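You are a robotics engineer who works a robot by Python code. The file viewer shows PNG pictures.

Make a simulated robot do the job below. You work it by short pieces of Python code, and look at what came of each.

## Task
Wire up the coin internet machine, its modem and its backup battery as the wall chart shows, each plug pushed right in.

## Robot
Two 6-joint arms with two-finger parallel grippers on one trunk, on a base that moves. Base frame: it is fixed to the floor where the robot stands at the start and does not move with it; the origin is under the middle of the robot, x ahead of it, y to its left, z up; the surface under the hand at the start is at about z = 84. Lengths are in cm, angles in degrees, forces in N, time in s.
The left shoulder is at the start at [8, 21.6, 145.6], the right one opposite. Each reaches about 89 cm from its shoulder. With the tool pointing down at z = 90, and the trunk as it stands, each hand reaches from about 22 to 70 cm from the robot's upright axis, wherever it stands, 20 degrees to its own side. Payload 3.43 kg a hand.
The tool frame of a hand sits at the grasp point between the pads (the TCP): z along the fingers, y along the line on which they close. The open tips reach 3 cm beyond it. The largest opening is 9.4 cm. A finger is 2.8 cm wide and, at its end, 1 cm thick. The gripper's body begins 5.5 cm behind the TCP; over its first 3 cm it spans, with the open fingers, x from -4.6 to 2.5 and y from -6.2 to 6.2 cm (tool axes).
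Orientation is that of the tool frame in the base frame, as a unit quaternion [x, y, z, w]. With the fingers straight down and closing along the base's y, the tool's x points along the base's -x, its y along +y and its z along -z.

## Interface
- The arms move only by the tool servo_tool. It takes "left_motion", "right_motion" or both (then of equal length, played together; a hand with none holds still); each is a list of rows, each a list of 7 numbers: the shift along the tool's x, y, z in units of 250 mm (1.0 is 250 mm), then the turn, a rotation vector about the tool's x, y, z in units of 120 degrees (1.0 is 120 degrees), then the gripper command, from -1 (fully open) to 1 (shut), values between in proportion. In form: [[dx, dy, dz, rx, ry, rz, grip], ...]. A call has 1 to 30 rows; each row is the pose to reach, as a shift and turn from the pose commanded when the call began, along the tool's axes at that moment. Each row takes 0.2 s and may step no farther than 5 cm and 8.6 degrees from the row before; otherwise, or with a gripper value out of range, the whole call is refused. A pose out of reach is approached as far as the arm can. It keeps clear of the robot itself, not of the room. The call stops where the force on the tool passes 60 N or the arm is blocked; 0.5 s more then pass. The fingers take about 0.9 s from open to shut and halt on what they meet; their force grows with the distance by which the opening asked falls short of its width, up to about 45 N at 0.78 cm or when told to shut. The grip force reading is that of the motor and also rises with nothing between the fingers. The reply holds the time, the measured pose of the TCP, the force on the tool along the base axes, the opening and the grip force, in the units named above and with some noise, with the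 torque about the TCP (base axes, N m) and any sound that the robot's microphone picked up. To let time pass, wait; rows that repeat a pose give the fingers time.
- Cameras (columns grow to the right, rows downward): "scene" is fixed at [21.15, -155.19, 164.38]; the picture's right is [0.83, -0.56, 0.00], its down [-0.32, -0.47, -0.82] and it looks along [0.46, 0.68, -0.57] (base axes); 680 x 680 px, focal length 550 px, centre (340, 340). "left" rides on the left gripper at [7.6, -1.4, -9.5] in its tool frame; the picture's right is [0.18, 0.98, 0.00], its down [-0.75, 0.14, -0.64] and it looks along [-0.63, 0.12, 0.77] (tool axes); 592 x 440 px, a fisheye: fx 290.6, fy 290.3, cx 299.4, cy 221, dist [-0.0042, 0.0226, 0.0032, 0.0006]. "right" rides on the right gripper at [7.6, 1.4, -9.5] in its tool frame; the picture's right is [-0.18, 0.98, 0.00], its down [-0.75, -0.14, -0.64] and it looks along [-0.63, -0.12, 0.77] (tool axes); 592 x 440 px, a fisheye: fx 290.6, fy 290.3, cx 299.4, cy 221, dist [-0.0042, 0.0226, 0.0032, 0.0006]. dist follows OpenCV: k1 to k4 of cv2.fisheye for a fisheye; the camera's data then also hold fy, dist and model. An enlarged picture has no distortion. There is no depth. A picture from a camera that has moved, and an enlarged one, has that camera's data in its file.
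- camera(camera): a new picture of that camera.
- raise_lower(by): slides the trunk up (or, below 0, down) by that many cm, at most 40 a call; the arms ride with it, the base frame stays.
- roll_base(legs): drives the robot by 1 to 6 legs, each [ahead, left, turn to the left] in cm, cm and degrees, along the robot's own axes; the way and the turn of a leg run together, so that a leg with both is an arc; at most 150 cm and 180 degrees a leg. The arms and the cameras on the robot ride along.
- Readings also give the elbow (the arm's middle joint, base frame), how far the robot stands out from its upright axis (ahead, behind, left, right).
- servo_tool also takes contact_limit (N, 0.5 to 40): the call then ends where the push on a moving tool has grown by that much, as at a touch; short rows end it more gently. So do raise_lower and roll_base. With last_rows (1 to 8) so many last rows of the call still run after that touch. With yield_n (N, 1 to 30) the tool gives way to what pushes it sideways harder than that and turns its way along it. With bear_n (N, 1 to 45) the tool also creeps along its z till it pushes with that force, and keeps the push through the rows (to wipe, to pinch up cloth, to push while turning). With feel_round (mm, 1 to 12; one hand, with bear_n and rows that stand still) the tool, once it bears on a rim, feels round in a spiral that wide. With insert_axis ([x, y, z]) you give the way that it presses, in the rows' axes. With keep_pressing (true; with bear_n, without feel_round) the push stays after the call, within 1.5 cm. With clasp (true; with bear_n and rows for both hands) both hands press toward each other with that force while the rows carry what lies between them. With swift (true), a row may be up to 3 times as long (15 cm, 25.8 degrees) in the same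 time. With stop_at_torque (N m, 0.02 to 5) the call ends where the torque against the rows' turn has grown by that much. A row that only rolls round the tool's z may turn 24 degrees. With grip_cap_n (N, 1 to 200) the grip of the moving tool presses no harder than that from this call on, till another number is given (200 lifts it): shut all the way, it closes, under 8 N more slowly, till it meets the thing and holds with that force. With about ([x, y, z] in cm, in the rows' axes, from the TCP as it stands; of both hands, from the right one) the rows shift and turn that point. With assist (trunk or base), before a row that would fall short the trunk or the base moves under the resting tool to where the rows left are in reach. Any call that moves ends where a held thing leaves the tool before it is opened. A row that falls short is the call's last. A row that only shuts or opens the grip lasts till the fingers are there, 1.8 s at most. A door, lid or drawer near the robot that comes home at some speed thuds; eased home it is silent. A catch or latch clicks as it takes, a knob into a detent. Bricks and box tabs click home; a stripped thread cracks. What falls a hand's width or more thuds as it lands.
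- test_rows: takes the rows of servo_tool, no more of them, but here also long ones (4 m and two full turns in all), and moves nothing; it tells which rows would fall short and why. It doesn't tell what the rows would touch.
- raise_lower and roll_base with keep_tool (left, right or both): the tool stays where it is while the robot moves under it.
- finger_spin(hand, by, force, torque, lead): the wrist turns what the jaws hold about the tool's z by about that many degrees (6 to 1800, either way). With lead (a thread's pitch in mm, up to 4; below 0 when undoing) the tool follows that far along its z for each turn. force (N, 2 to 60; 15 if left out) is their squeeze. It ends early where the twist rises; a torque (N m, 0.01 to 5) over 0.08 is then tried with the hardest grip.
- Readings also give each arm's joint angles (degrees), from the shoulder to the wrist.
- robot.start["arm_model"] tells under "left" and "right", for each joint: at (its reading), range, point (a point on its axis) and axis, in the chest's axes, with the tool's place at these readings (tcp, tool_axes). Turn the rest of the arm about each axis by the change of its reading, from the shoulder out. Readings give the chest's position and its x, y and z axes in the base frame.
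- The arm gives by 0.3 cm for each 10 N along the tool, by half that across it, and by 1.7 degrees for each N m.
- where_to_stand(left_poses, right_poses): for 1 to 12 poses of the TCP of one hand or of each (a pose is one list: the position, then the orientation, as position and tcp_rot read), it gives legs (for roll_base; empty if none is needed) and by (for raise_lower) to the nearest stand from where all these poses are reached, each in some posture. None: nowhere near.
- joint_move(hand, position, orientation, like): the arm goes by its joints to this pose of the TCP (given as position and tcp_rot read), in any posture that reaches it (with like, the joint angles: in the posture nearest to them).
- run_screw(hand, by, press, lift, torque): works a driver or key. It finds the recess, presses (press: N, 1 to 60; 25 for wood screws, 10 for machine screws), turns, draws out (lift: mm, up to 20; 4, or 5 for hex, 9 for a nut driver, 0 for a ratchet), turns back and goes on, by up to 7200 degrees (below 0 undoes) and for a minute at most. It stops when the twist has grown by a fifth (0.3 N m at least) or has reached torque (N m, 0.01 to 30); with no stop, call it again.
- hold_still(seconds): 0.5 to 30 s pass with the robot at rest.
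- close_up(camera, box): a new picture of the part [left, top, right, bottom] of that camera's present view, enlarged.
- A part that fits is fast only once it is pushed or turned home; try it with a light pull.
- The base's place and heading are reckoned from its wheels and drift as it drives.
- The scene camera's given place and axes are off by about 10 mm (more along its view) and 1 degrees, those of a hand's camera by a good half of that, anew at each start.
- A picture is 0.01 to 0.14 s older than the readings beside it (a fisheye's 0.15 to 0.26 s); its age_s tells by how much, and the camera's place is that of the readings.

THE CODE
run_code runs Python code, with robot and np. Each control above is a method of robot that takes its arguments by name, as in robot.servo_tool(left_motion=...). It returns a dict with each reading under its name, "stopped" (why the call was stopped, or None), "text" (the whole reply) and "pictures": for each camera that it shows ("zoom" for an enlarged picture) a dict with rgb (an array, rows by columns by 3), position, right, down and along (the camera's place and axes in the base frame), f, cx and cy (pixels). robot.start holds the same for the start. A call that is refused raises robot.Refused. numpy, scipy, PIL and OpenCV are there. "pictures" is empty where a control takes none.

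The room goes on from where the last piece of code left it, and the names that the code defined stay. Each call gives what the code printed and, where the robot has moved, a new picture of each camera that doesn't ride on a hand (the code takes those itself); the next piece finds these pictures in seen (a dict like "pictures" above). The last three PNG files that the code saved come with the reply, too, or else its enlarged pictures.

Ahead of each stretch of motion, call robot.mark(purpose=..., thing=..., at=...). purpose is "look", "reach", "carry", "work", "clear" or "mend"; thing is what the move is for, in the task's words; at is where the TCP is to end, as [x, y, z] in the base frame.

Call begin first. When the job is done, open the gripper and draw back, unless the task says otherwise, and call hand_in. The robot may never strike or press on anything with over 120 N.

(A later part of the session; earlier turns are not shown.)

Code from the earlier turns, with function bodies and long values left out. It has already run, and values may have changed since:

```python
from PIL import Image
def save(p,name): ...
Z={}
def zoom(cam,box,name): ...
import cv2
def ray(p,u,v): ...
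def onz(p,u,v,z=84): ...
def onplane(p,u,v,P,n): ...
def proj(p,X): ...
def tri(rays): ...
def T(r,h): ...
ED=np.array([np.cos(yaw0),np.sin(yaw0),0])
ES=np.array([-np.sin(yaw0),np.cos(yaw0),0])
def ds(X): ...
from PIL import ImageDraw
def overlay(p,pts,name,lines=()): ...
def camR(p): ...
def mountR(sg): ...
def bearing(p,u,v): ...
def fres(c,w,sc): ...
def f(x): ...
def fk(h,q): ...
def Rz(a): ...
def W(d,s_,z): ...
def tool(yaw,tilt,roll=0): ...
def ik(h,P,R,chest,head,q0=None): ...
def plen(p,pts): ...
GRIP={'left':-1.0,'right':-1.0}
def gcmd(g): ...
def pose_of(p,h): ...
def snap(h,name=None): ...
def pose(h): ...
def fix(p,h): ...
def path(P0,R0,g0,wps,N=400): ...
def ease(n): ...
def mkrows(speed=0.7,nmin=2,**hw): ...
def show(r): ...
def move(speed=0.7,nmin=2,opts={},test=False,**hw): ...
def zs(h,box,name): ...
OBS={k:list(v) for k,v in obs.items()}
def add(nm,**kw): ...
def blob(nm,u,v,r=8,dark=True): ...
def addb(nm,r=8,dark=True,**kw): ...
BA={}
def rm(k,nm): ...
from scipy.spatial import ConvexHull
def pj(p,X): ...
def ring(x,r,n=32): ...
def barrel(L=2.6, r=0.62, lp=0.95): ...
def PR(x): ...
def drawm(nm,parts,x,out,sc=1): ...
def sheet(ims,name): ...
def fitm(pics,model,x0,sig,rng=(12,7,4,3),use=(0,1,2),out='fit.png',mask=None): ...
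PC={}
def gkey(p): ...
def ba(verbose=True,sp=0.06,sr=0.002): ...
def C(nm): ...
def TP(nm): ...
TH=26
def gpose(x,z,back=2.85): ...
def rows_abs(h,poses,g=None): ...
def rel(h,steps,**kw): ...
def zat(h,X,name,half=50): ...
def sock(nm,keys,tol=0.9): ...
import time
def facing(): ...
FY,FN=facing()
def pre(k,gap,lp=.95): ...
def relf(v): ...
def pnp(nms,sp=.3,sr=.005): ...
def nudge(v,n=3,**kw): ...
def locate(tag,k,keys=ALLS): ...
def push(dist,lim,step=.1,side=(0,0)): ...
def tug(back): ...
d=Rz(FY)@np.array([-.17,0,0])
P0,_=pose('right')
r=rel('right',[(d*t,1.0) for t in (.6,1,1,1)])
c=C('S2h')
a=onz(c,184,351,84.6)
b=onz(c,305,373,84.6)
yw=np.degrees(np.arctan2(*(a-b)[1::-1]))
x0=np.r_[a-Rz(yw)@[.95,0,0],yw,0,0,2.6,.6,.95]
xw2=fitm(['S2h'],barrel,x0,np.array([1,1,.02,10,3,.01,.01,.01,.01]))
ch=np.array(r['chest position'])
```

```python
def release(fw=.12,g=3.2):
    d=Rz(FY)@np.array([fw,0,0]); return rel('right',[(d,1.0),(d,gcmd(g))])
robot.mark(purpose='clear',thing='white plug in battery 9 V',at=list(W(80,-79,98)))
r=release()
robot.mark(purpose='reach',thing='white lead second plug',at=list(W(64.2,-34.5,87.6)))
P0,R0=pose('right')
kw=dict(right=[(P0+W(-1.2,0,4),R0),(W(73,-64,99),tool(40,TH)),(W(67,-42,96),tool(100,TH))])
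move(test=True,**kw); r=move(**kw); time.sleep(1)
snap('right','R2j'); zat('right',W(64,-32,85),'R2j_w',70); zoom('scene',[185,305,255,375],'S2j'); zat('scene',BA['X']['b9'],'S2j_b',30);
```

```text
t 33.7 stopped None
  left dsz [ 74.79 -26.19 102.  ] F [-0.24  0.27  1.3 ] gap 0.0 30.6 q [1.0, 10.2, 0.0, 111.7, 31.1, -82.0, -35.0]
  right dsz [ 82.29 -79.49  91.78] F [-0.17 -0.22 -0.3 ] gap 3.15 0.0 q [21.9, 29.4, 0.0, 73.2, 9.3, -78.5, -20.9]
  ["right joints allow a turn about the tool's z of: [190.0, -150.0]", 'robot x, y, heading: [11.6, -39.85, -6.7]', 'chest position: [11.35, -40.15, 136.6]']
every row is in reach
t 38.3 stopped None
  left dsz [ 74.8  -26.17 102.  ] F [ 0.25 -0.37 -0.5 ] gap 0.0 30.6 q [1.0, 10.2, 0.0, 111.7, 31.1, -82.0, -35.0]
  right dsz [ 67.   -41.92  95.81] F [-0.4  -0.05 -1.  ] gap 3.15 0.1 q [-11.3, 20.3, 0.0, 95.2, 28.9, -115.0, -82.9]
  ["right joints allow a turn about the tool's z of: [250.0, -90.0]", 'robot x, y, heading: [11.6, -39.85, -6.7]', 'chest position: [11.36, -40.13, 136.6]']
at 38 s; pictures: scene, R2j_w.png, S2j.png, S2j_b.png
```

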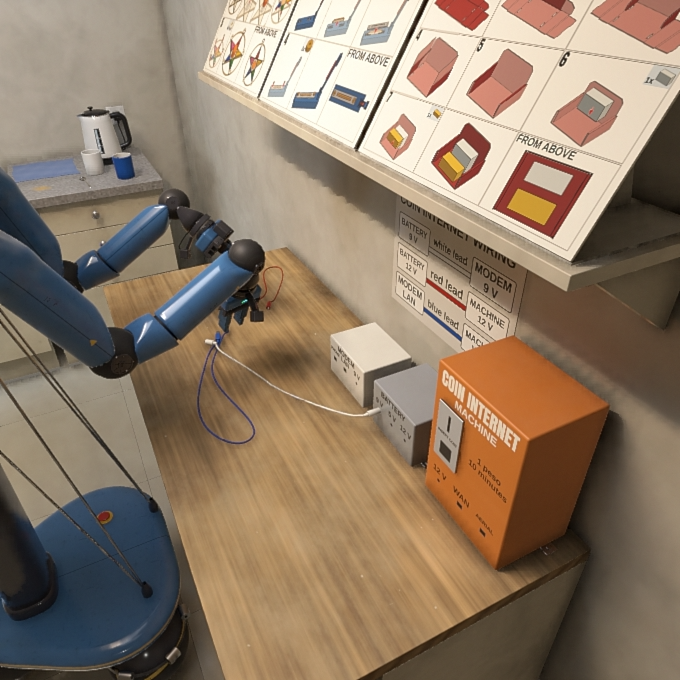

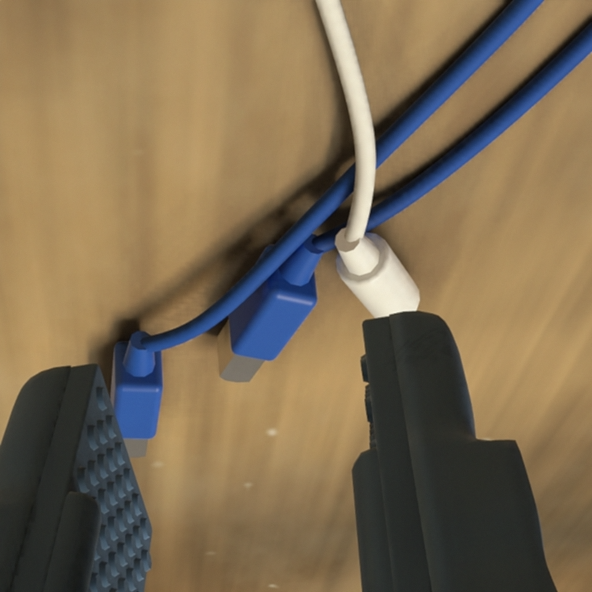

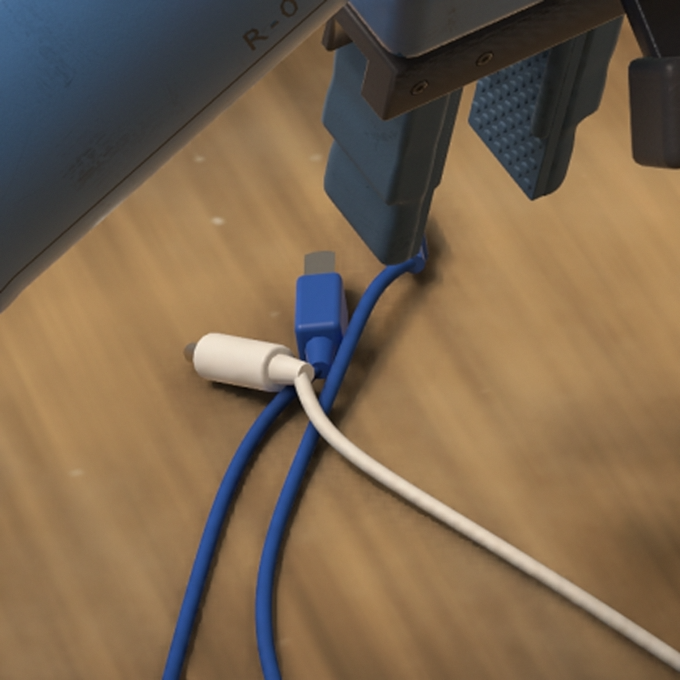

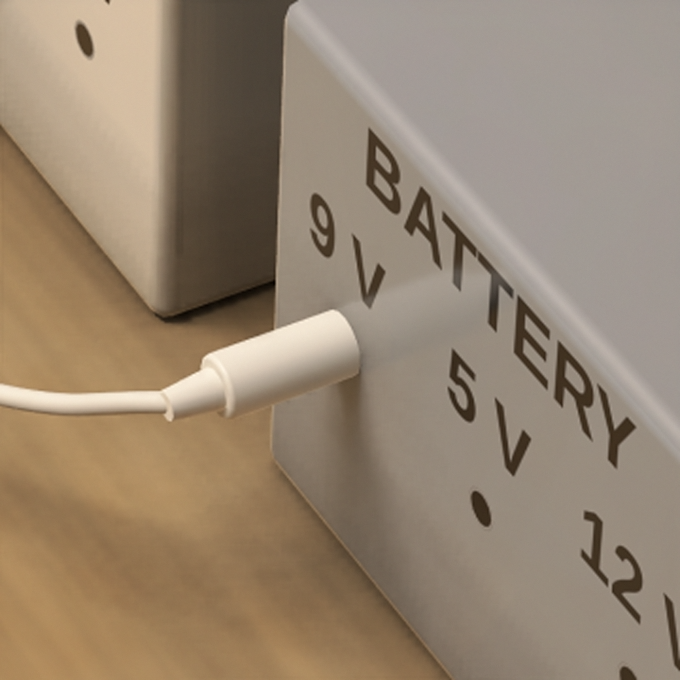

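```python
addb('R2j_w',8,False,E=(272,432),C=(248,485),D=(157,464))
pnp(['R2j_w'],sp=.25,sr=.003)
bt,e=tri([ray(C('R2j_w'),348,240),ray(C('S2j'),304,372)]); print(ds(bt),e)
x0=np.r_[0,0,0,128,-12,0,2.6,.6,.95]; x0[:3]=bt+PR(x0)@[3.6,0,0]
xw2=fitm(['S2j','R2j_w'],barrel,x0,np.array([1,1,1,10,10,.01,.01,.01,.01]),mask=lambda n_,c,q:n_=='R2j_w' and q[1]>305)
def rj(L=2.4,w=.75,h=.6,lp=1.5,wp=.585,hp=.4):
    def rbox(x0,x1,w,h,r):
        dirs=np.array([[np.cos(a)*np.cos(b),np.sin(a)*np.cos(b),np.sin(b)] for a in np.radians([0,45,90]) for b in np.radians([0,45,89])])
        return np.vstack([np.array([x-sx*r,sy*(w-r),sz*(h-r)])+r*dirs*[sx,sy,sz] for x,sx in ((x0,-1),(x1,1)) for sy in (-1,1) for sz in (-1,1)])
    def rect(x,w,h): return np.array([[x,a*w,b*h] for a in (-1,1) for b in (-1,1)])
    return [rbox(-L,0,w,h,.15),np.r_[rect(0,wp,hp),rect(lp-.3,wp,hp),rect(lp,wp-.25,hp-.05)],np.r_[ring(-L,.43),ring(-L-1.0,.3)]]
a=onz(C('S2j'),319,275,85.2); xb1=fitm(['S2j','R2j_w'],rj,np.r_[a[:2],84.6,62,0,0,2.4,.75,.6,1.5,.585,.4],np.array([1,1,.2,10,5,5,.2,.1,.1,.2,.01,.01]),out='fit2.png')
def topview(nm,ctr,z,half=6,n=600):
    c=C(nm); g=np.linspace(half,-half,n); Dd,Ss=np.meshgrid(g,g,indexing='ij'); X=ctr*[1,1,0]+[0,0,z]+Dd[...,None]*ED+Ss[...,None]*ES
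    uv=pj(c,X.reshape(-1,3)).reshape(n,n,2).astype(np.float32); im=Image.fromarray(cv2.remap(np.asarray(c['rgb']),uv[...,0],uv[...,1],cv2.INTER_CUBIC))
    return im,lambda X:tuple((half-ds(X-ctr)[1::-1])*n/2/half)
im,tp=topview('R2j_w',bt,84.5); d=ImageDraw.Draw(im); Pg,Rg=gpose(xw2,87.5)
for sg in (-1,1): d.polygon([tp(Pg+Rg@np.array([x,sg*y,3])) for x,y in ((1.4,1.1),(1.4,2.1),(-1.4,2.1),(-1.4,1.1))],outline=(255,0,0))
for V in rj(*xb1[6:]):
    u=np.array([tp(q) for q in V@PR(xb1).T+xb1[:3]]); d.polygon([tuple(q) for q in u[ConvexHull(u).vertices]],outline=(0,255,255))
for V in barrel():
    u=np.array([tp(q) for q in V@PR(xw2).T+xw2[:3]]); d.polygon([tuple(q) for q in u[ConvexHull(u).vertices]],outline=(0,255,0))
im.save('top.png')
```

```text
pose corr [ 0.91 -0.39 -0.01] [-0.04 -0.   -0.3 ] res 1.9 ['C', 'D', 'E']
[ 64.23 -35.03  84.95] [0.02, 0.02]
fit dsz [ 62.48 -32.11  84.28] ypr [113.59 -11.24   0.  ] dims [2.6  0.61 0.95] n 117 med 0.5 sd [0.02 0.06 0.04 0.66 0.69 0.01]
fit dsz [ 65.82 -30.98  84.54] ypr [65.69  0.26  1.02] dims [2.41 0.59 0.59 1.5  0.59 0.4 ] n 98 med 0.38 sd [0.06 0.16 0.07 1.11 1.72 3.02]
at 38 s; pictures: fit.png, fit2.png, top.png
```

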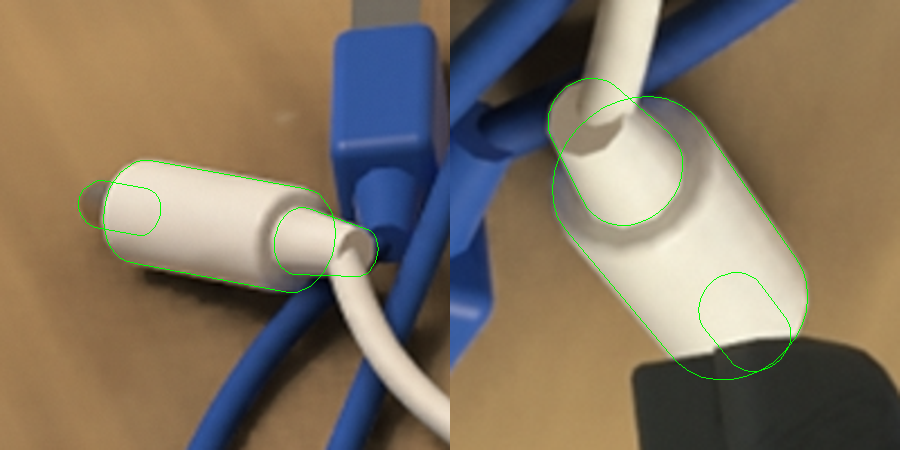

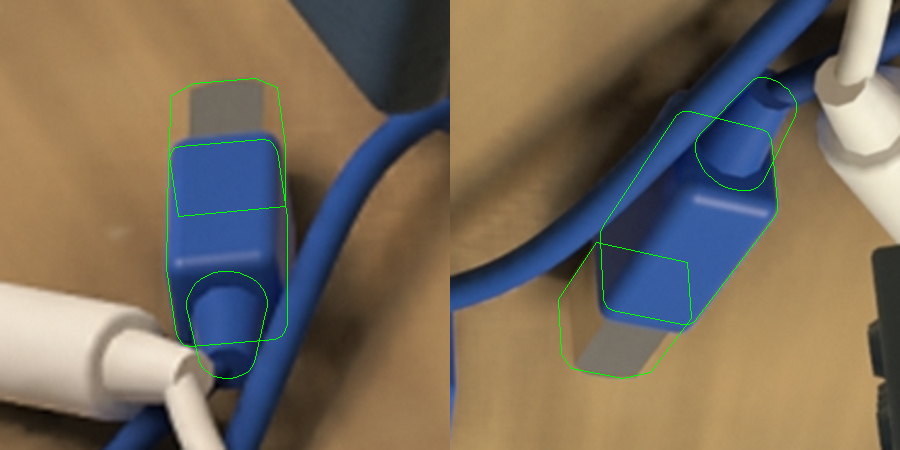

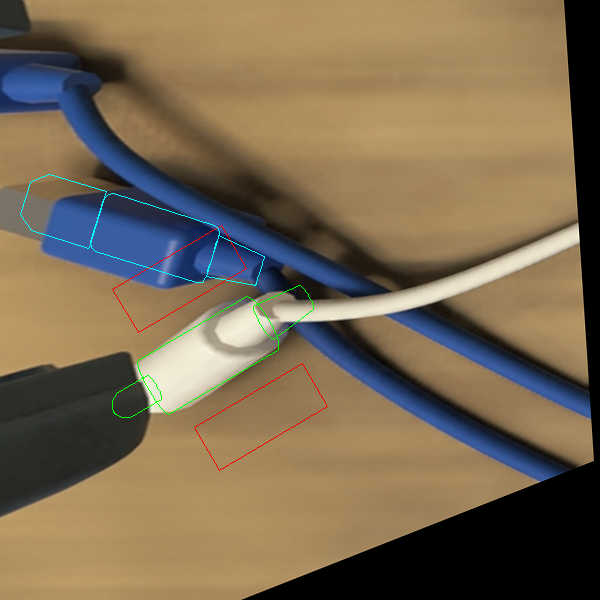

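```python
addb('S2j',8,False,E=(218,221),C=(199,159),D=(316,157),H=(274,315),I=(76,473)); addb('R1d_k',10,False,H=(39,458)); addb('S2h',9,False,B=(58,33))
addb('R2j_w',6,False,B=(273,585))
t0=time.time(); ba(['o9','b9','E','H'],sp=.2,sr=.003); print(time.time()-t0)
for k,v in PC.items(): print(k[0],np.array(k[1:]),ds(v[:3]),np.degrees(v[3:]))
xw2=fitm(['S2j','R2j_w'],barrel,xw2,np.array([1,1,1,10,10,.01,.01,.01,.01]),mask=lambda n_,c,q:n_=='R2j_w' and q[1]>305)
```

```text
right [0.45 0.55 0.42] [ 0.1   0.55 -0.21] +- [0.06 0.03 0.07] [0.1  0.15 0.14]
left [-0.36 -0.06 -0.41] [-0.27  0.04 -0.4 ] +- [0.17 0.17 0.19] [0.2  0.25 0.19]
scene [ 0.77  0.64 -0.06] [ 0.4   0.47 -0.12] +- [0.37 0.32 0.4 ] [0.09 0.18 0.17]
zt 84.01 0.03 w 1.37 stands [[0.31, -0.13, 0.32], [-0.08, -0.18, 0.23], [-0.0, -0.0, -0.0]]
pose err rms [0.13 0.18 0.1 ] [0.06 0.03 0.16]
rms 0.53 fing 2.5 bad []
o9 [ 85.17 -69.71  89.01] [0.12 0.11 0.08]
b9 [ 85.14 -79.43  89.02] [0.12 0.11 0.09]
E [ 64.24 -25.13  84.  ] [0.18 0.19 0.03]
H [ 64.3  -30.28  83.99] [0.17 0.18 0.04]
0.5024580955505371
left [ 44.89  -9.38 116.14] [ 0.13 -0.09  0.06] [-0.06 -0.02  0.04]
left [ 59.02 -21.77 107.18] [0.   0.1  0.16] [ 0.03 -0.   -0.  ]
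left [ 61.99 -26.99 102.37] [-0.05 -0.06 -0.05] [0.04 0.01 0.06]
left [ 65.89   5.95 102.31] [ 0.09  0.01 -0.05] [ 0.01 -0.    0.01]
right [ 30.96 -51.9  110.56] [-0.13  0.09  0.11] [0.11 0.04 0.05]
right [ 39.85 -62.2  101.47] [0.05 0.05 0.09] [-0.06 -0.06 -0.04]
right [ 39.88 -62.23 110.53] [0.03 0.2  0.03] [ 0.   -0.03  0.02]
right [ 48.06 -37.47 103.81] [-0.09 -0.33  0.1 ] [ 0.   -0.03 -0.05]
right [ 55.44 -68.29 113.88] [-0.1   0.34 -0.14] [-0.02  0.05  0.16]
right [ 56.61 -80.12 111.92] [0.04 0.38 0.11] [-0.09 -0.01  0.09]
right [ 56.71 -21.72  95.43] [-0.03 -0.13  0.11] [ 0.06 -0.    0.18]
right [ 57.07 -22.99  92.55] [0.04 0.04 0.03] [ 0. -0. -0.]
right [ 58.41 -29.07 101.21] [-0.1  0.  -0.2] [ 0.1   0.03 -0.05]
right [ 59.72 -86.02  96.81] [-0.01 -0.12  0.16] [ 0.04 -0.01  0.02]
right [ 60.11 -85.67  96.94] [-0.1  -0.1   0.07] [ 0.09 -0.01  0.  ]
right [ 61.56 -85.86  97.11] [-0.15 -0.08  0.1 ] [ 0.11 -0.01  0.07]
right [ 61.89 -60.88 101.05] [ 0.46 -0.21 -0.02] [ 0.07 -0.   -0.57]
fit dsz [ 62.12 -31.98  84.38] ypr [121.72  -5.95   0.  ] dims [2.6  0.61 0.95] n 94 med 0.62 sd [0.03 0.08 0.05 0.92 1.07 0.01]
at 38 s; pictures: fit.png
```

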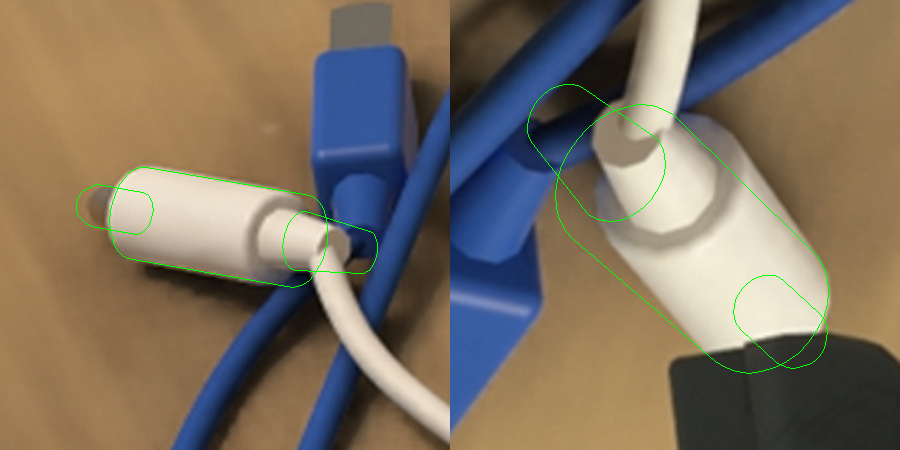

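```python
bt,e=tri([ray(C('R2j_w'),348,240),ray(C('S2j'),304,372)]); print(ds(bt),e)
x0=np.r_[0,0,0,114,-11,0,2.6,.6,.95]; x0[:3]=bt+PR(x0)@[3.6,0,0]
xw2=fitm(['S2j','R2j_w'],barrel,x0,np.array([1,1,1,10,10,.01,.01,.01,.01]),mask=lambda n_,c,q:n_=='R2j_w' and q[1]>305)
print([ (k,[(o[0],(proj(C(o[0]),BA['X'][k])-o[1:]).round(1)) for o in OBS[k]]) for k in 'EH'])
```

```text
[ 63.89 -35.04  85.14] [0.02, 0.02]
fit dsz [ 62.16 -32.04  84.4 ] ypr [113.05 -11.79   0.  ] dims [2.6  0.61 0.95] n 117 med 0.47 sd [0.02 0.05 0.04 0.56 0.66 0.01]
[('E', [('white', array([ 0.4, -0.8])), ('lblue', array([ 0.3, -0.3])), ('R1c_w', array([ 0.1, -0.1])), ('R1c_b', array([ 0.1, -0.2])), ('L1b', array([-0. ,  0.1])), ('R1d_k', array([-0.2,  0.2])), ('L1e', array([0.4, 0.6])), ('R2j_w', array([ 1., -0.])), ('S2j', array([ 0.7, -0.2]))]), ('H', [('S2j', array([ 0.2, -0.2])), ('R1d_k', array([-0.2, -0.2]))])]
at 38 s; pictures: fit.png
```

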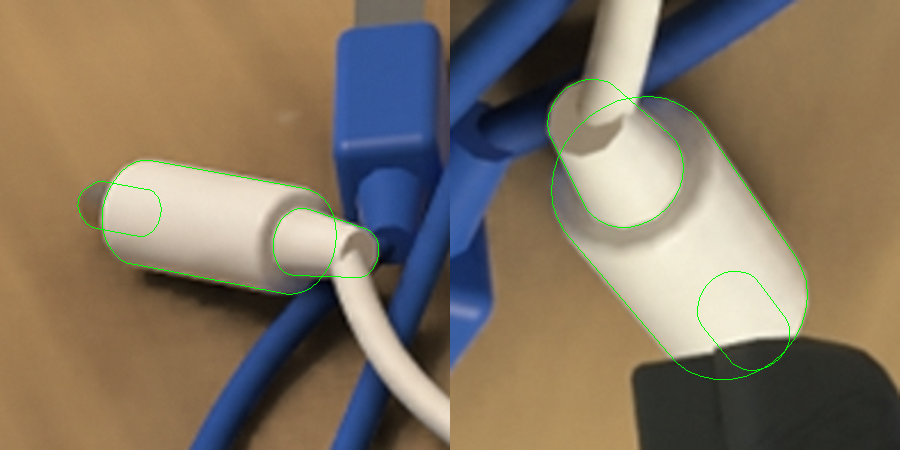

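```python
def to_read(nm,P,R):
    Pt,Rt=TP(nm); Pr,Rr=pose_of(Z[nm],Z[nm]['hand']); Q=Rr@Rt.T
    return Pr+Q@(P-Pt),Q@R
Pg,Rg=to_read('R2j_w',*gpose(xw2,90.0,1.2))
r=move(speed=.45,right=[(Pg+[.3,-.7,2.2],Rg,gcmd(2.3)),(Pg,Rg)]); time.sleep(1)
zs('right',[190,70,370,250],'R2k_w'); zoom('scene',[185,305,255,375],'S2k')
c=C('R2k_w'); print({k:proj(c,BA['X'][k]).round(0) for k in 'BCDEFH'})
```

```text
t 40.4 stopped None
  left dsz [ 74.79 -26.17 102.01] F [-0.13 -0.62  0.  ] gap 0.0 31.2 q [1.0, 10.2, 0.0, 111.7, 31.1, -82.0, -35.0]
  right dsz [ 62.23 -33.13  89.9 ] F [-0.15 -0.42  0.6 ] gap 2.47 0.1 q [-24.0, 18.6, 0.0, 86.7, 26.8, -106.6, -88.7]
  ["right joints allow a turn about the tool's z of: [260.0, -80.0]", 'robot x, y, heading: [11.6, -39.85, -6.7]', 'chest position: [11.35, -40.15, 136.6]']
{'B': array([135., 602.]), 'C': array([110., 500.]), 'D': array([ -3., 465.]), 'E': array([142., 444.]), 'F': array([383., 482.]), 'H': array([175., 315.])}
at 40 s; pictures: scene, R2k_w.png, S2k.png
```

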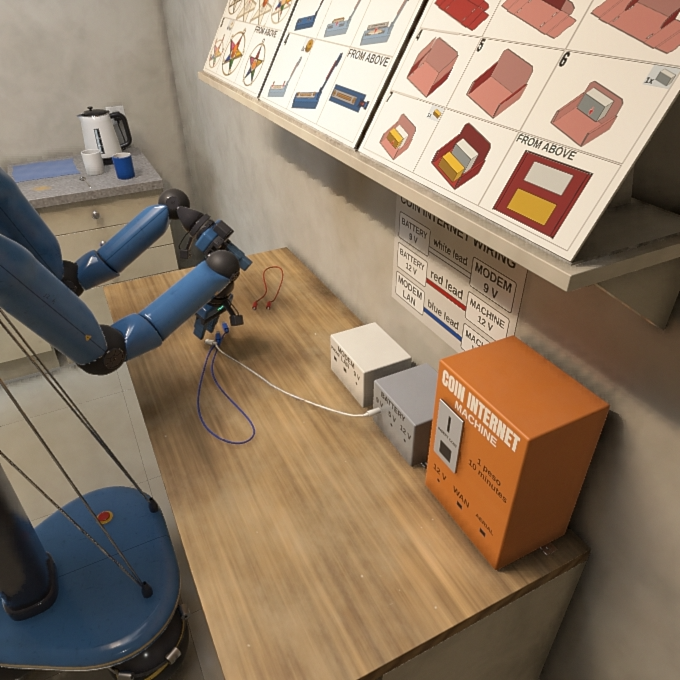

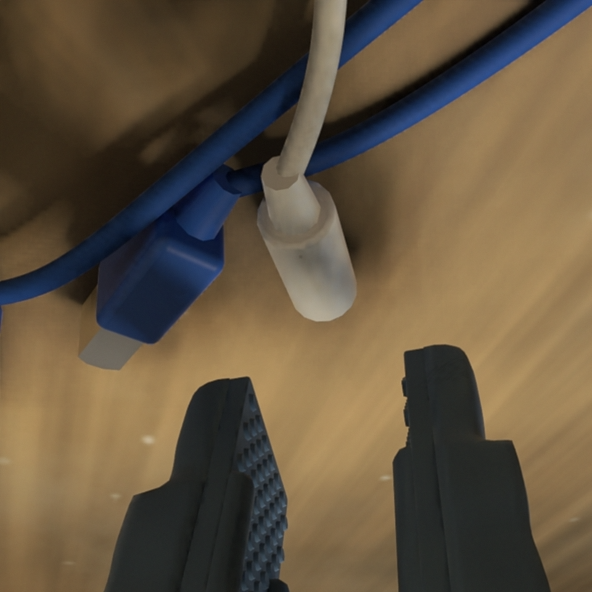

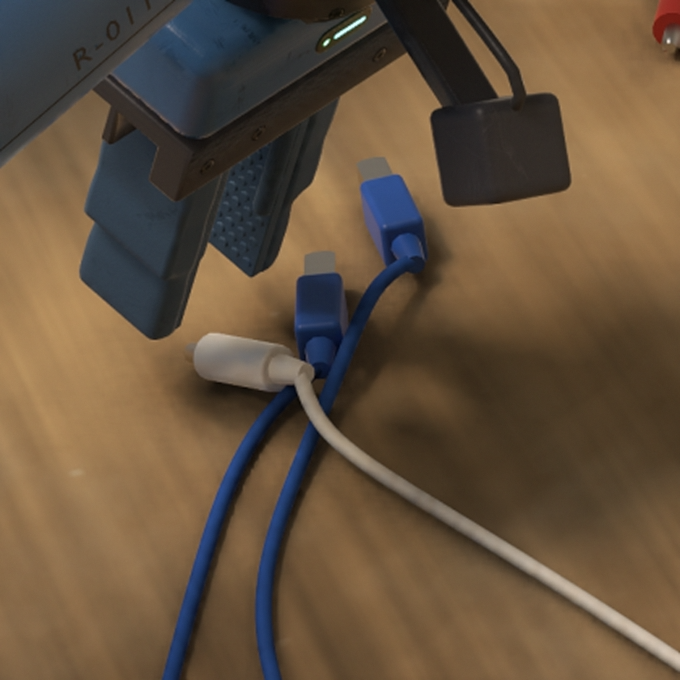

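```python
addb('R2k_w',8,False,E=(148,440),C=(116,496),F=(386,478))
ba(False,sp=.2,sr=.003)
bt,e=tri([ray(C('R2j_w'),348,240),ray(C('S2j'),304,372),ray(C('R2k_w'),281,172)]); print(ds(bt),e)
x0=np.r_[0,0,0,114,-11,0,2.6,.6,.95]; x0[:3]=bt+PR(x0)@[3.6,0,0]
xw2=fitm(['S2j','R2j_w','R2k_w'],barrel,x0,np.array([1,1,1,10,10,.01,.01,.01,.01]),mask=lambda n_,c,q:n_=='R2j_w' and q[1]>305)
P,R=TP('R2k_w'); print('front rel TCP',Rz(xw2[3]).T@(xw2[:3]-P),PC[gkey(Z['R2k_w'])])
print(proj(C('S2k'),P+R@[1.37,-1.235,3]))
bb,e=tri([ray(C('R2j_w'),311,244),ray(C('S2j'),320,369),ray(C('R2k_w'),227,181)]); print(ds(bb),e)
x0=np.r_[0,0,0,65,0,90,2.4,.75,.6,1.5,.585,.4]; x0[:3]=bb+PR(x0)@[3.4,0,0]
xb1=fitm(['S2j','R2j_w','R2k_w'],rj,x0,np.array([1,1,1,10,5,5,.2,.1,.1,.2,.05,.05]),out='fit2.png')
Q=Rz(xw2[3]).T
for nm_,q in (('rear corner',[-xb1[6],0,-xb1[8]]),('rear corner2',[-xb1[6],0,xb1[8]]),('front corner',[0,0,-xb1[8]]),('boot end',[-xb1[6]-1,0,0])): print(nm_,Q@(xb1[:3]+PR(xb1)@q-xw2[:3]))
```

```text
right [0.47 0.55 0.39] [ 0.09  0.54 -0.23] +- [0.05 0.03 0.07] [0.1  0.14 0.13]
left [-0.34 -0.05 -0.42] [-0.26  0.04 -0.41] +- [0.17 0.17 0.19] [0.2  0.25 0.18]
scene [ 0.74  0.61 -0.  ] [ 0.4   0.47 -0.09] +- [0.36 0.3  0.38] [0.09 0.17 0.15]
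zt 84.0 0.03 w 1.37 stands [[0.27, -0.1, 0.33], [-0.12, -0.15, 0.23], [-0.0, -0.0, -0.0]]
pose err rms [0.12 0.18 0.11] [0.06 0.03 0.15]
rms 0.52 fing 2.6 bad []
[ 63.8  -35.31  85.34] [0.11, 0.04, 0.09]
fit dsz [ 62.04 -32.36  84.64] ypr [112.4  -12.34   0.  ] dims [2.6  0.61 0.95] n 173 med 0.42 sd [0.01 0.03 0.03 0.35 0.51 0.01]
front rel TCP [ 0.74  0.03 -5.37] [ 0.08 -0.05  0.18  0.    0.    0.  ]
[251.54 274.78]
[ 64.38 -34.37  84.69] [0.11, 0.0, 0.1]
fit dsz [ 65.4  -31.15  84.8 ] ypr [65.41 -0.25 89.88] dims [2.38 0.7  0.59 1.49 0.6  0.39] n 188 med 0.37 sd [0.02 0.07 0.05 0.87 1.74 1.86]
rear corner [-1.79 -1.38  0.17]
rear corner2 [-2.65 -2.19  0.17]
front corner [-0.16 -3.12  0.15]
boot end [-2.9  -1.05  0.17]
at 40 s; pictures: fit.png, fit2.png
```

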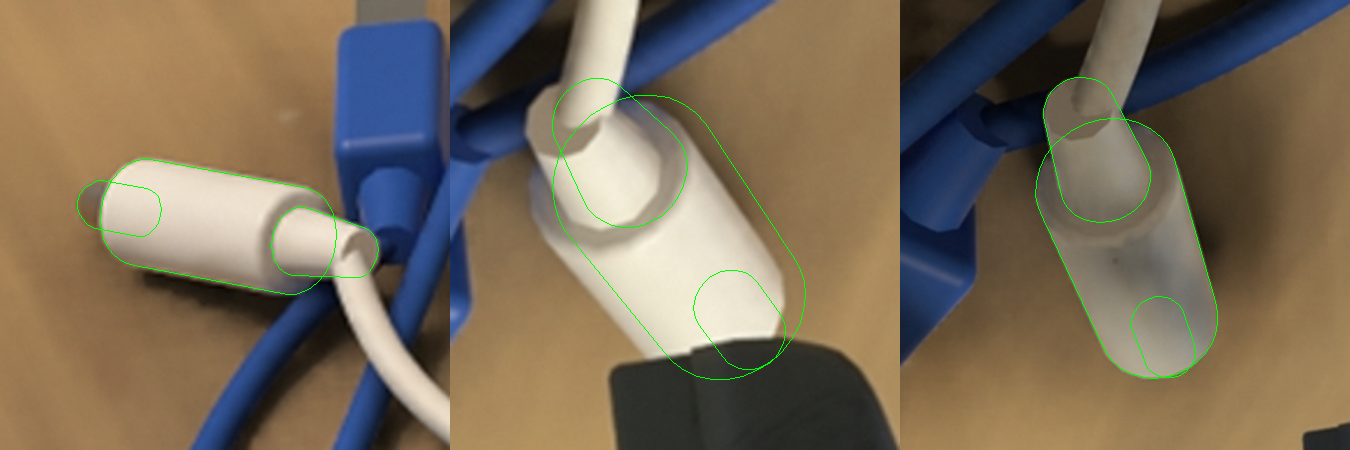

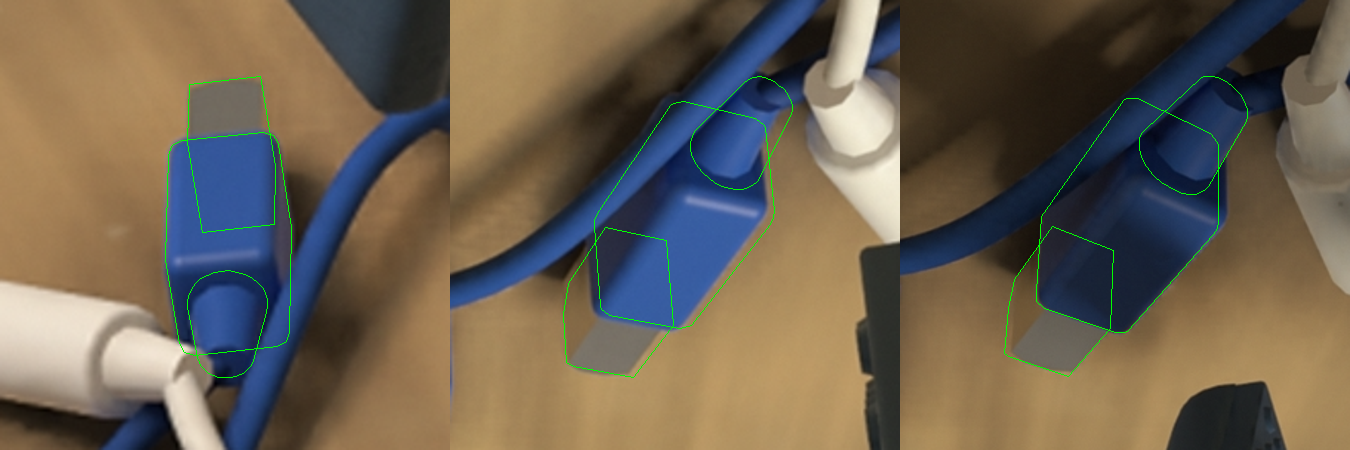

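```python
Q=Rz(112.6); z0=pose('right')[0][2]; dz=87.55-z0; g=GRIP['right']
st_=[(0,.05,dz*.12),(0,.15,dz*.3),(0,.25,dz*.5),(0,.25,dz*.7),(-.05,.25,dz*.87),(-.15,.25,dz*.97),(-.4,.25,dz),(-.7,.25,dz),(-1.0,.25,dz),(-1.3,.22,dz),(-1.55,.15,dz),(-1.75,.08,dz),(-1.88,.03,dz)]
r=rel('right',[(Q@np.array(s_),g) for s_ in st_],contact_limit=4); time.sleep(1)
zs('right',[235,130,355,250],'R2l_w'); zs('right',[120,110,420,300],'R2l_k'); zoom('scene',[185,305,255,375],'S2l');
```

```text
t 43.4 stopped stopped in row 13 (right hand): the force on the tool changed by as much as was asked; the commanded pose now lies on the row's line, as far along as the tool got
  left dsz [ 74.79 -26.18 102.01] F [-0.61  0.03  0.4 ] gap 0.0 31.7 q [1.0, 10.2, 0.0, 111.7, 31.1, -82.0, -35.0]
  right dsz [ 62.9  -34.44  87.74] F [ 0.92 -0.09  0.1 ] gap 2.47 0.1 q [-22.2, 18.1, 0.0, 83.5, 26.4, -104.0, -92.0]
  ["right joints allow a turn about the tool's z of: [260.0, -80.0]", 'robot x, y, heading: [11.61, -39.85, -6.7]', 'chest position: [11.35, -40.15, 136.59]', "stopped in row 13 (right hand): the force on the tool changed by as much as was asked; the commanded pose now lies on the row's line, as far along as the tool got"]
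at 43 s; pictures: scene, R2l_w.png, R2l_k.png, S2l.png
```

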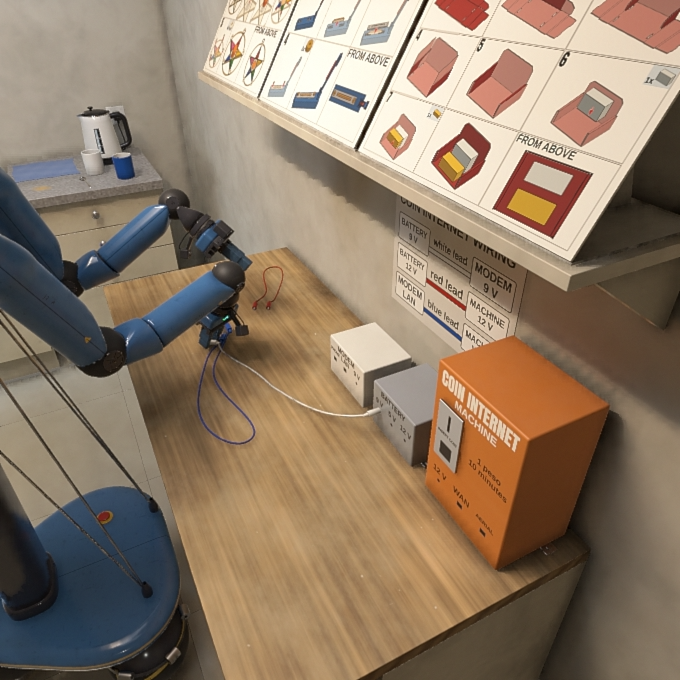

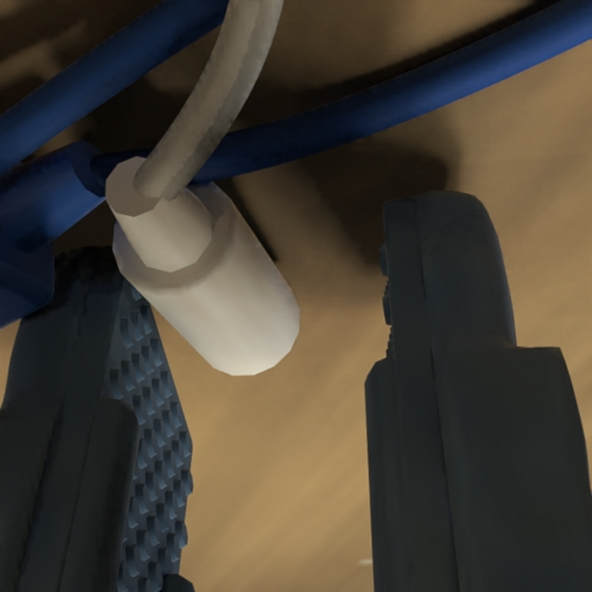

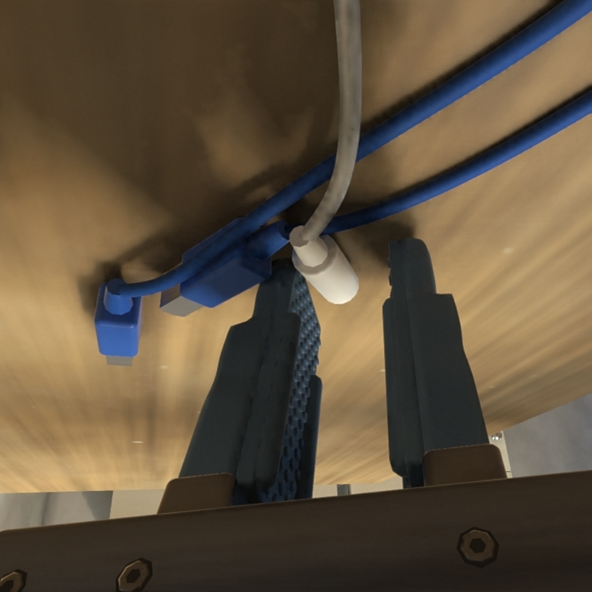

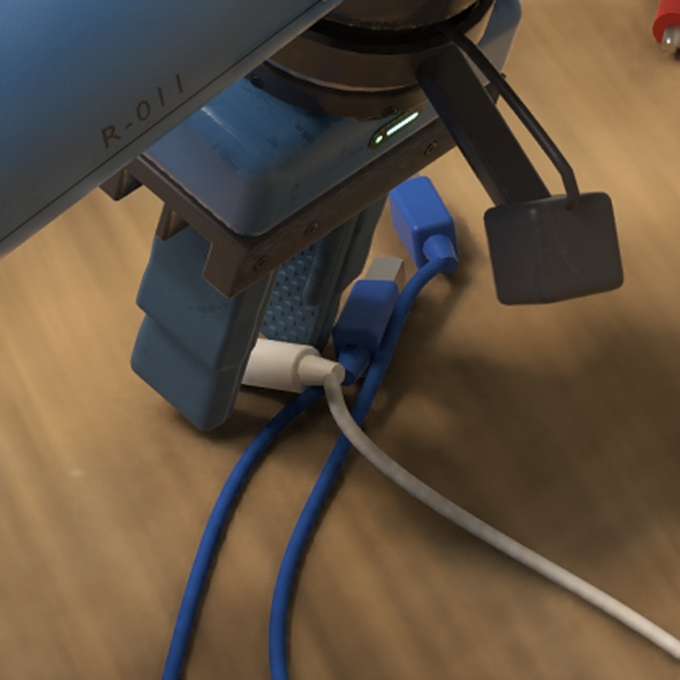

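```python
PC[gkey(Z['R2l_w'])]=PC[gkey(Z['R2k_w'])].copy()
c=C('R2l_k'); print({k:proj(c,BA['X'][k]).round(0) for k in 'ABCDEFHI' if k in BA['X']}, proj(C('R2l_w'),BA['X']['F']))
bt,e=tri([ray(C('R2l_w'),135,186),ray(C('S2l'),334,374)]); print(ds(bt),e)
x0=np.r_[0,0,0,120,-11,0,2.6,.6,.95]; x0[:3]=bt+PR(x0)@[3.6,0,0]
xw2=fitm(['S2l','R2l_w'],barrel,x0,np.array([1,1,1,10,10,.01,.01,.01,.01]),rng=(16,12,7,4,3),mask=lambda n_,c,q:n_=='S2l' and q[0]<258)
P,R=TP('R2l_w'); print('front rel TCP',Rz(112.5).T@(xw2[:3]-P),'along',(PR(xw2).T@(xw2[:3]-P)))
```

```text
{'A': array([137., 440.]), 'B': array([238., 426.]), 'C': array([226., 380.]), 'D': array([163., 366.]), 'E': array([245., 355.]), 'F': array([381., 369.]), 'H': array([266., 298.])} [361.83 558.63]
[ 64.43 -35.73  85.33] [0.01, 0.01]
fit dsz [ 62.49 -32.96  84.79] ypr [116.99 -10.58  -0.  ] dims [2.6  0.6  0.95] n 185 med 0.42 sd [0.01 0.05 0.03 0.23 0.28 0.01]
front rel TCP [ 1.46 -0.32 -2.99] along [ 1.96 -0.43 -2.68]
at 43 s; pictures: fit.png
```

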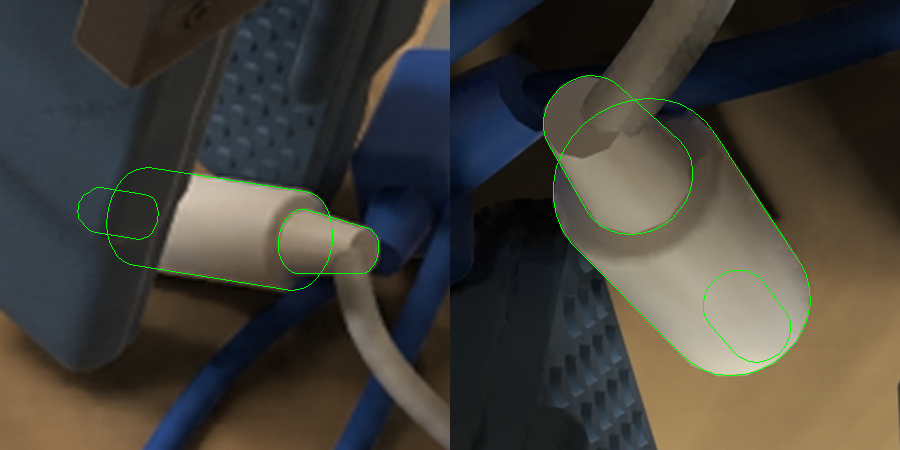

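```python
robot.mark(purpose='mend',thing='white lead second plug',at=list(W(77,-56,87.4)))
dv=Q@np.array([0.05,-.35,0.03])
r=rel('right',[(dv*.3,gcmd(1.9)),(dv*.7,gcmd(1.4)),(dv,gcmd(1.0)),(dv,1.0),(dv,1.0)])
zs('right',[235,130,355,250],'R2m_w')
P0,R0=pose('right')
kw=dict(right=[(P0+W(-.3,.2,3),R0),(W(69,-42,97),tool(60,32)),(W(75,-52,96),tool(10,36)),(W(77,-56,91),tool(FY,36.5))])
move(test=True,**kw)
```

```text
t 44.5 stopped None
  left dsz [ 74.8  -26.17 102.  ] F [ 1.86 -1.18  0.1 ] gap 0.0 31.0 q [1.0, 10.2, 0.0, 111.7, 31.1, -82.0, -35.0]
  right dsz [ 62.99 -34.25  87.72] F [-0.56 -0.37  0.9 ] gap 1.09 45.1 q [-22.3, 18.7, 0.0, 82.7, 26.4, -103.8, -92.0]
  ["right joints allow a turn about the tool's z of: [260.0, -80.0]", 'robot x, y, heading: [11.6, -39.85, -6.7]', 'chest position: [11.36, -40.14, 136.6]']
every row is in reach
at 45 s; pictures: scene, R2m_w.png
```

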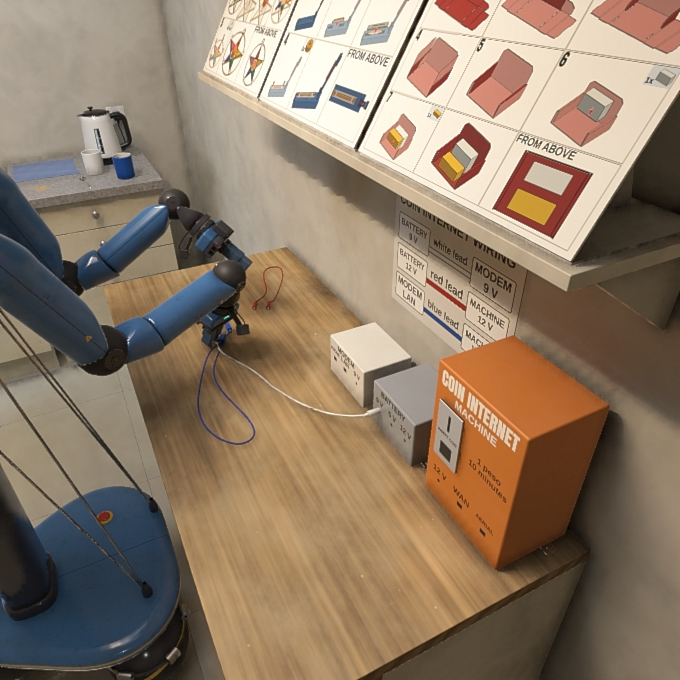

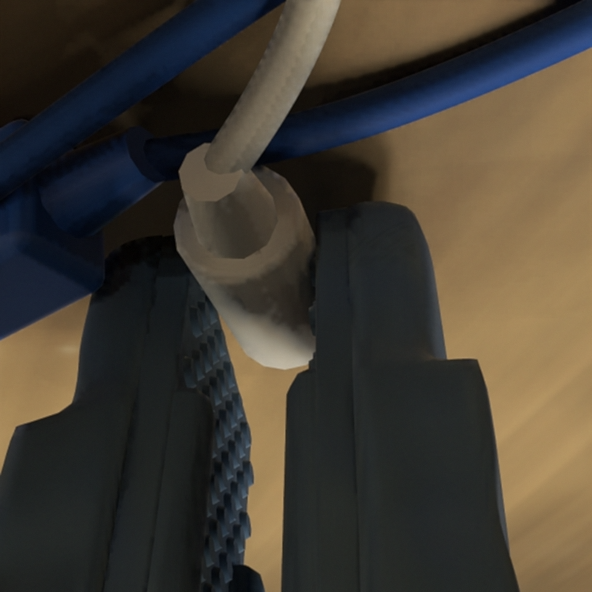

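```python
r=move(speed=.6,**kw); time.sleep(1)
zs('right',[235,130,355,250],'R2n_w'); P,R=pose('right'); zat('left',P+[2,0,-2.7],'L2n',30); zat('scene',P+[2,0,-2.7],'S2n',30); snap('right','R2n')
```

```text
t 51.0 stopped None
  left dsz [ 74.8  -26.18 102.  ] F [0.37 0.25 0.1 ] gap 0.0 30.4 q [1.0, 10.2, 0.0, 111.7, 31.1, -82.0, -35.0]
  right dsz [ 76.86 -55.91  91.04] F [ 0.97 -0.49  0.4 ] gap 1.09 45.1 q [-5.6, 8.9, 0.0, 98.9, -4.2, -71.3, 6.5]
  ["right joints allow a turn about the tool's z of: [160.0, -170.0]", 'robot x, y, heading: [11.6, -39.85, -6.7]', 'chest position: [11.35, -40.15, 136.6]']
at 51 s; pictures: scene, L2n.png, S2n.png, R2n.png
```

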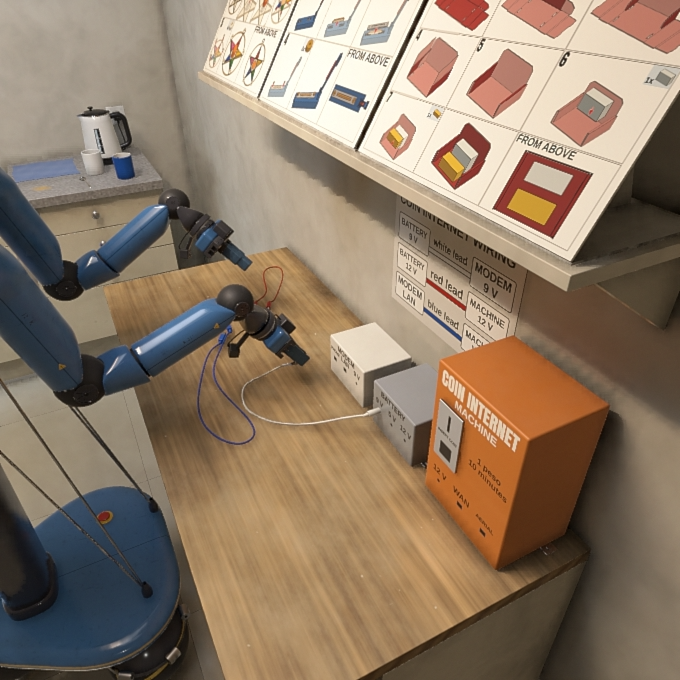

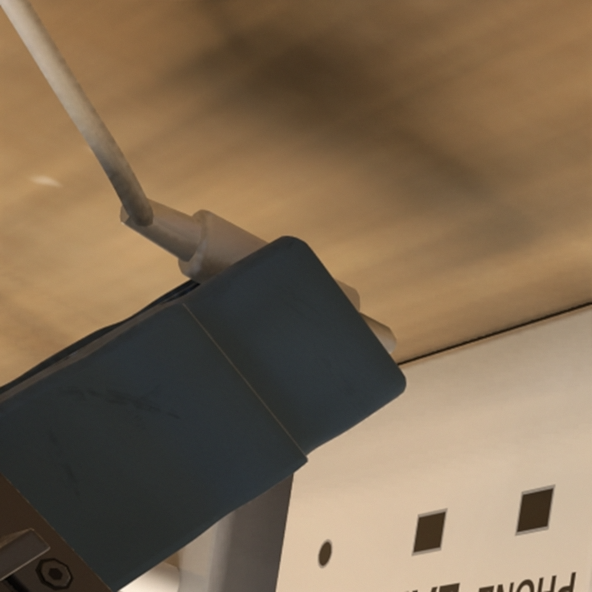

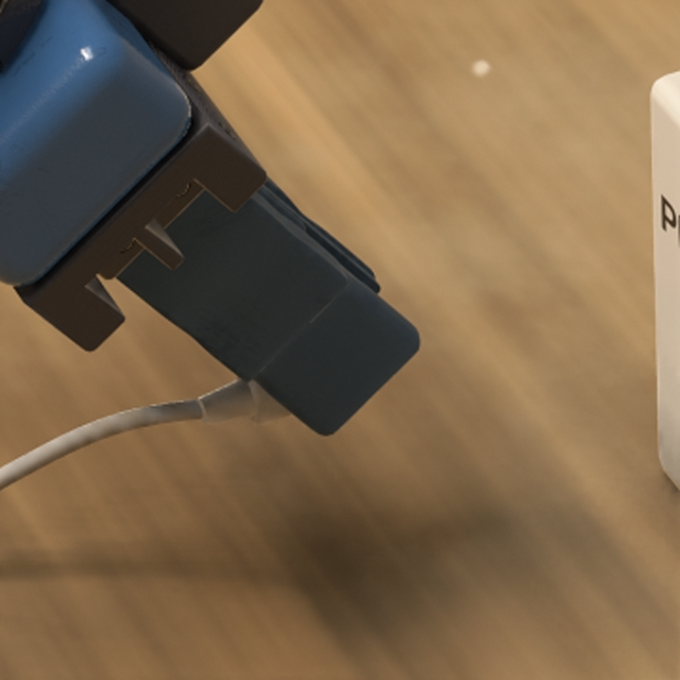

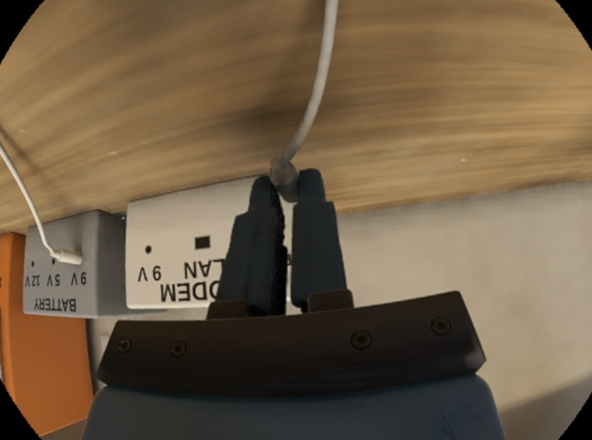

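```python
z0=pose('right')[0][2]; dz=87.6-z0
r=rel('right',[([0,0,dz*t],1.0) for t in (.1,.24,.38,.52,.66,.8,.92,1)]+[([0,0,dz-.1*i],1.0) for i in range(1,7)],contact_limit=3)
r=rel('right',[([0,0,0.03],gcmd(2.4))])
P0,R0=pose('right'); print(ds(P0))
Pn=P0-FN*(2.8-1.98); Pn[2]=87.45
r=move(speed=.45,right=[(Pn,tool(FY,TH))]); time.sleep(1)
zs('right',[235,130,355,250],'R2o_w'); P,R=pose('right'); zat('left',P+[2,0,-2.7],'L2o',30); zat('scene',P+[2,0,-2.7],'S2o',30); print(ds(P))
```

```text
t 53.6 stopped stopped in row 10 (right hand): the force on the tool changed by as much as was asked; the commanded pose now lies on the row's line, as far along as the tool got
  left dsz [ 74.78 -26.18 102.01] F [ 0.41 -0.05  0.  ] gap 0.0 30.9 q [1.0, 10.2, 0.0, 111.7, 31.1, -81.9, -35.0]
  right dsz [ 76.92 -55.91  87.41] F [-1.03  0.18  0.6 ] gap 1.09 44.9 q [-5.6, 8.1, 0.0, 93.0, -4.3, -64.8, 7.0]
  ["right joints allow a turn about the tool's z of: [160.0, -180.0]", 'robot x, y, heading: [11.6, -39.85, -6.7]', 'chest position: [11.33, -40.15, 136.6]', "stopped in row 10 (right hand): the force on the tool changed by as much as was asked; the commanded pose now lies on the row's line, as far along as the tool got"]
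t 54.3 stopped None
  left dsz [ 74.79 -26.18 102.01] F [ 0.26  0.33 -0.5 ] gap 0.0 31.6 q [1.0, 10.2, 0.0, 111.7, 31.1, -82.0, -35.0]
  right dsz [ 76.93 -55.91  87.45] F [-0.04  0.3  -0.5 ] gap 2.37 0.1 q [-5.6, 8.2, 0.0, 93.1, -4.3, -65.0, 7.0]
  ["right joints allow a turn about the tool's z of: [160.0, -180.0]", 'robot x, y, heading: [11.6, -39.85, -6.7]', 'chest position: [11.35, -40.15, 136.59]']
[ 76.95 -55.65  87.44]
t 55.6 stopped None
  left dsz [ 74.8  -26.18 102.  ] F [ 0.01  0.71 -0.1 ] gap 0.0 31.9 q [1.0, 10.2, 0.0, 111.7, 31.1, -82.0, -35.0]
  right dsz [ 76.12 -55.97  87.51] F [-0.16 -0.32  0.  ] gap 2.37 0.1 q [-5.0, 12.3, 0.0, 91.3, -2.4, -77.7, 6.0]
  ["right joints allow a turn about the tool's z of: [160.0, -170.0]", 'robot x, y, heading: [11.6, -39.85, -6.7]', 'chest position: [11.35, -40.15, 136.6]']
[ 76.29 -55.76  87.42]
at 56 s; pictures: scene, R2o_w.png, L2o.png, S2o.png
```

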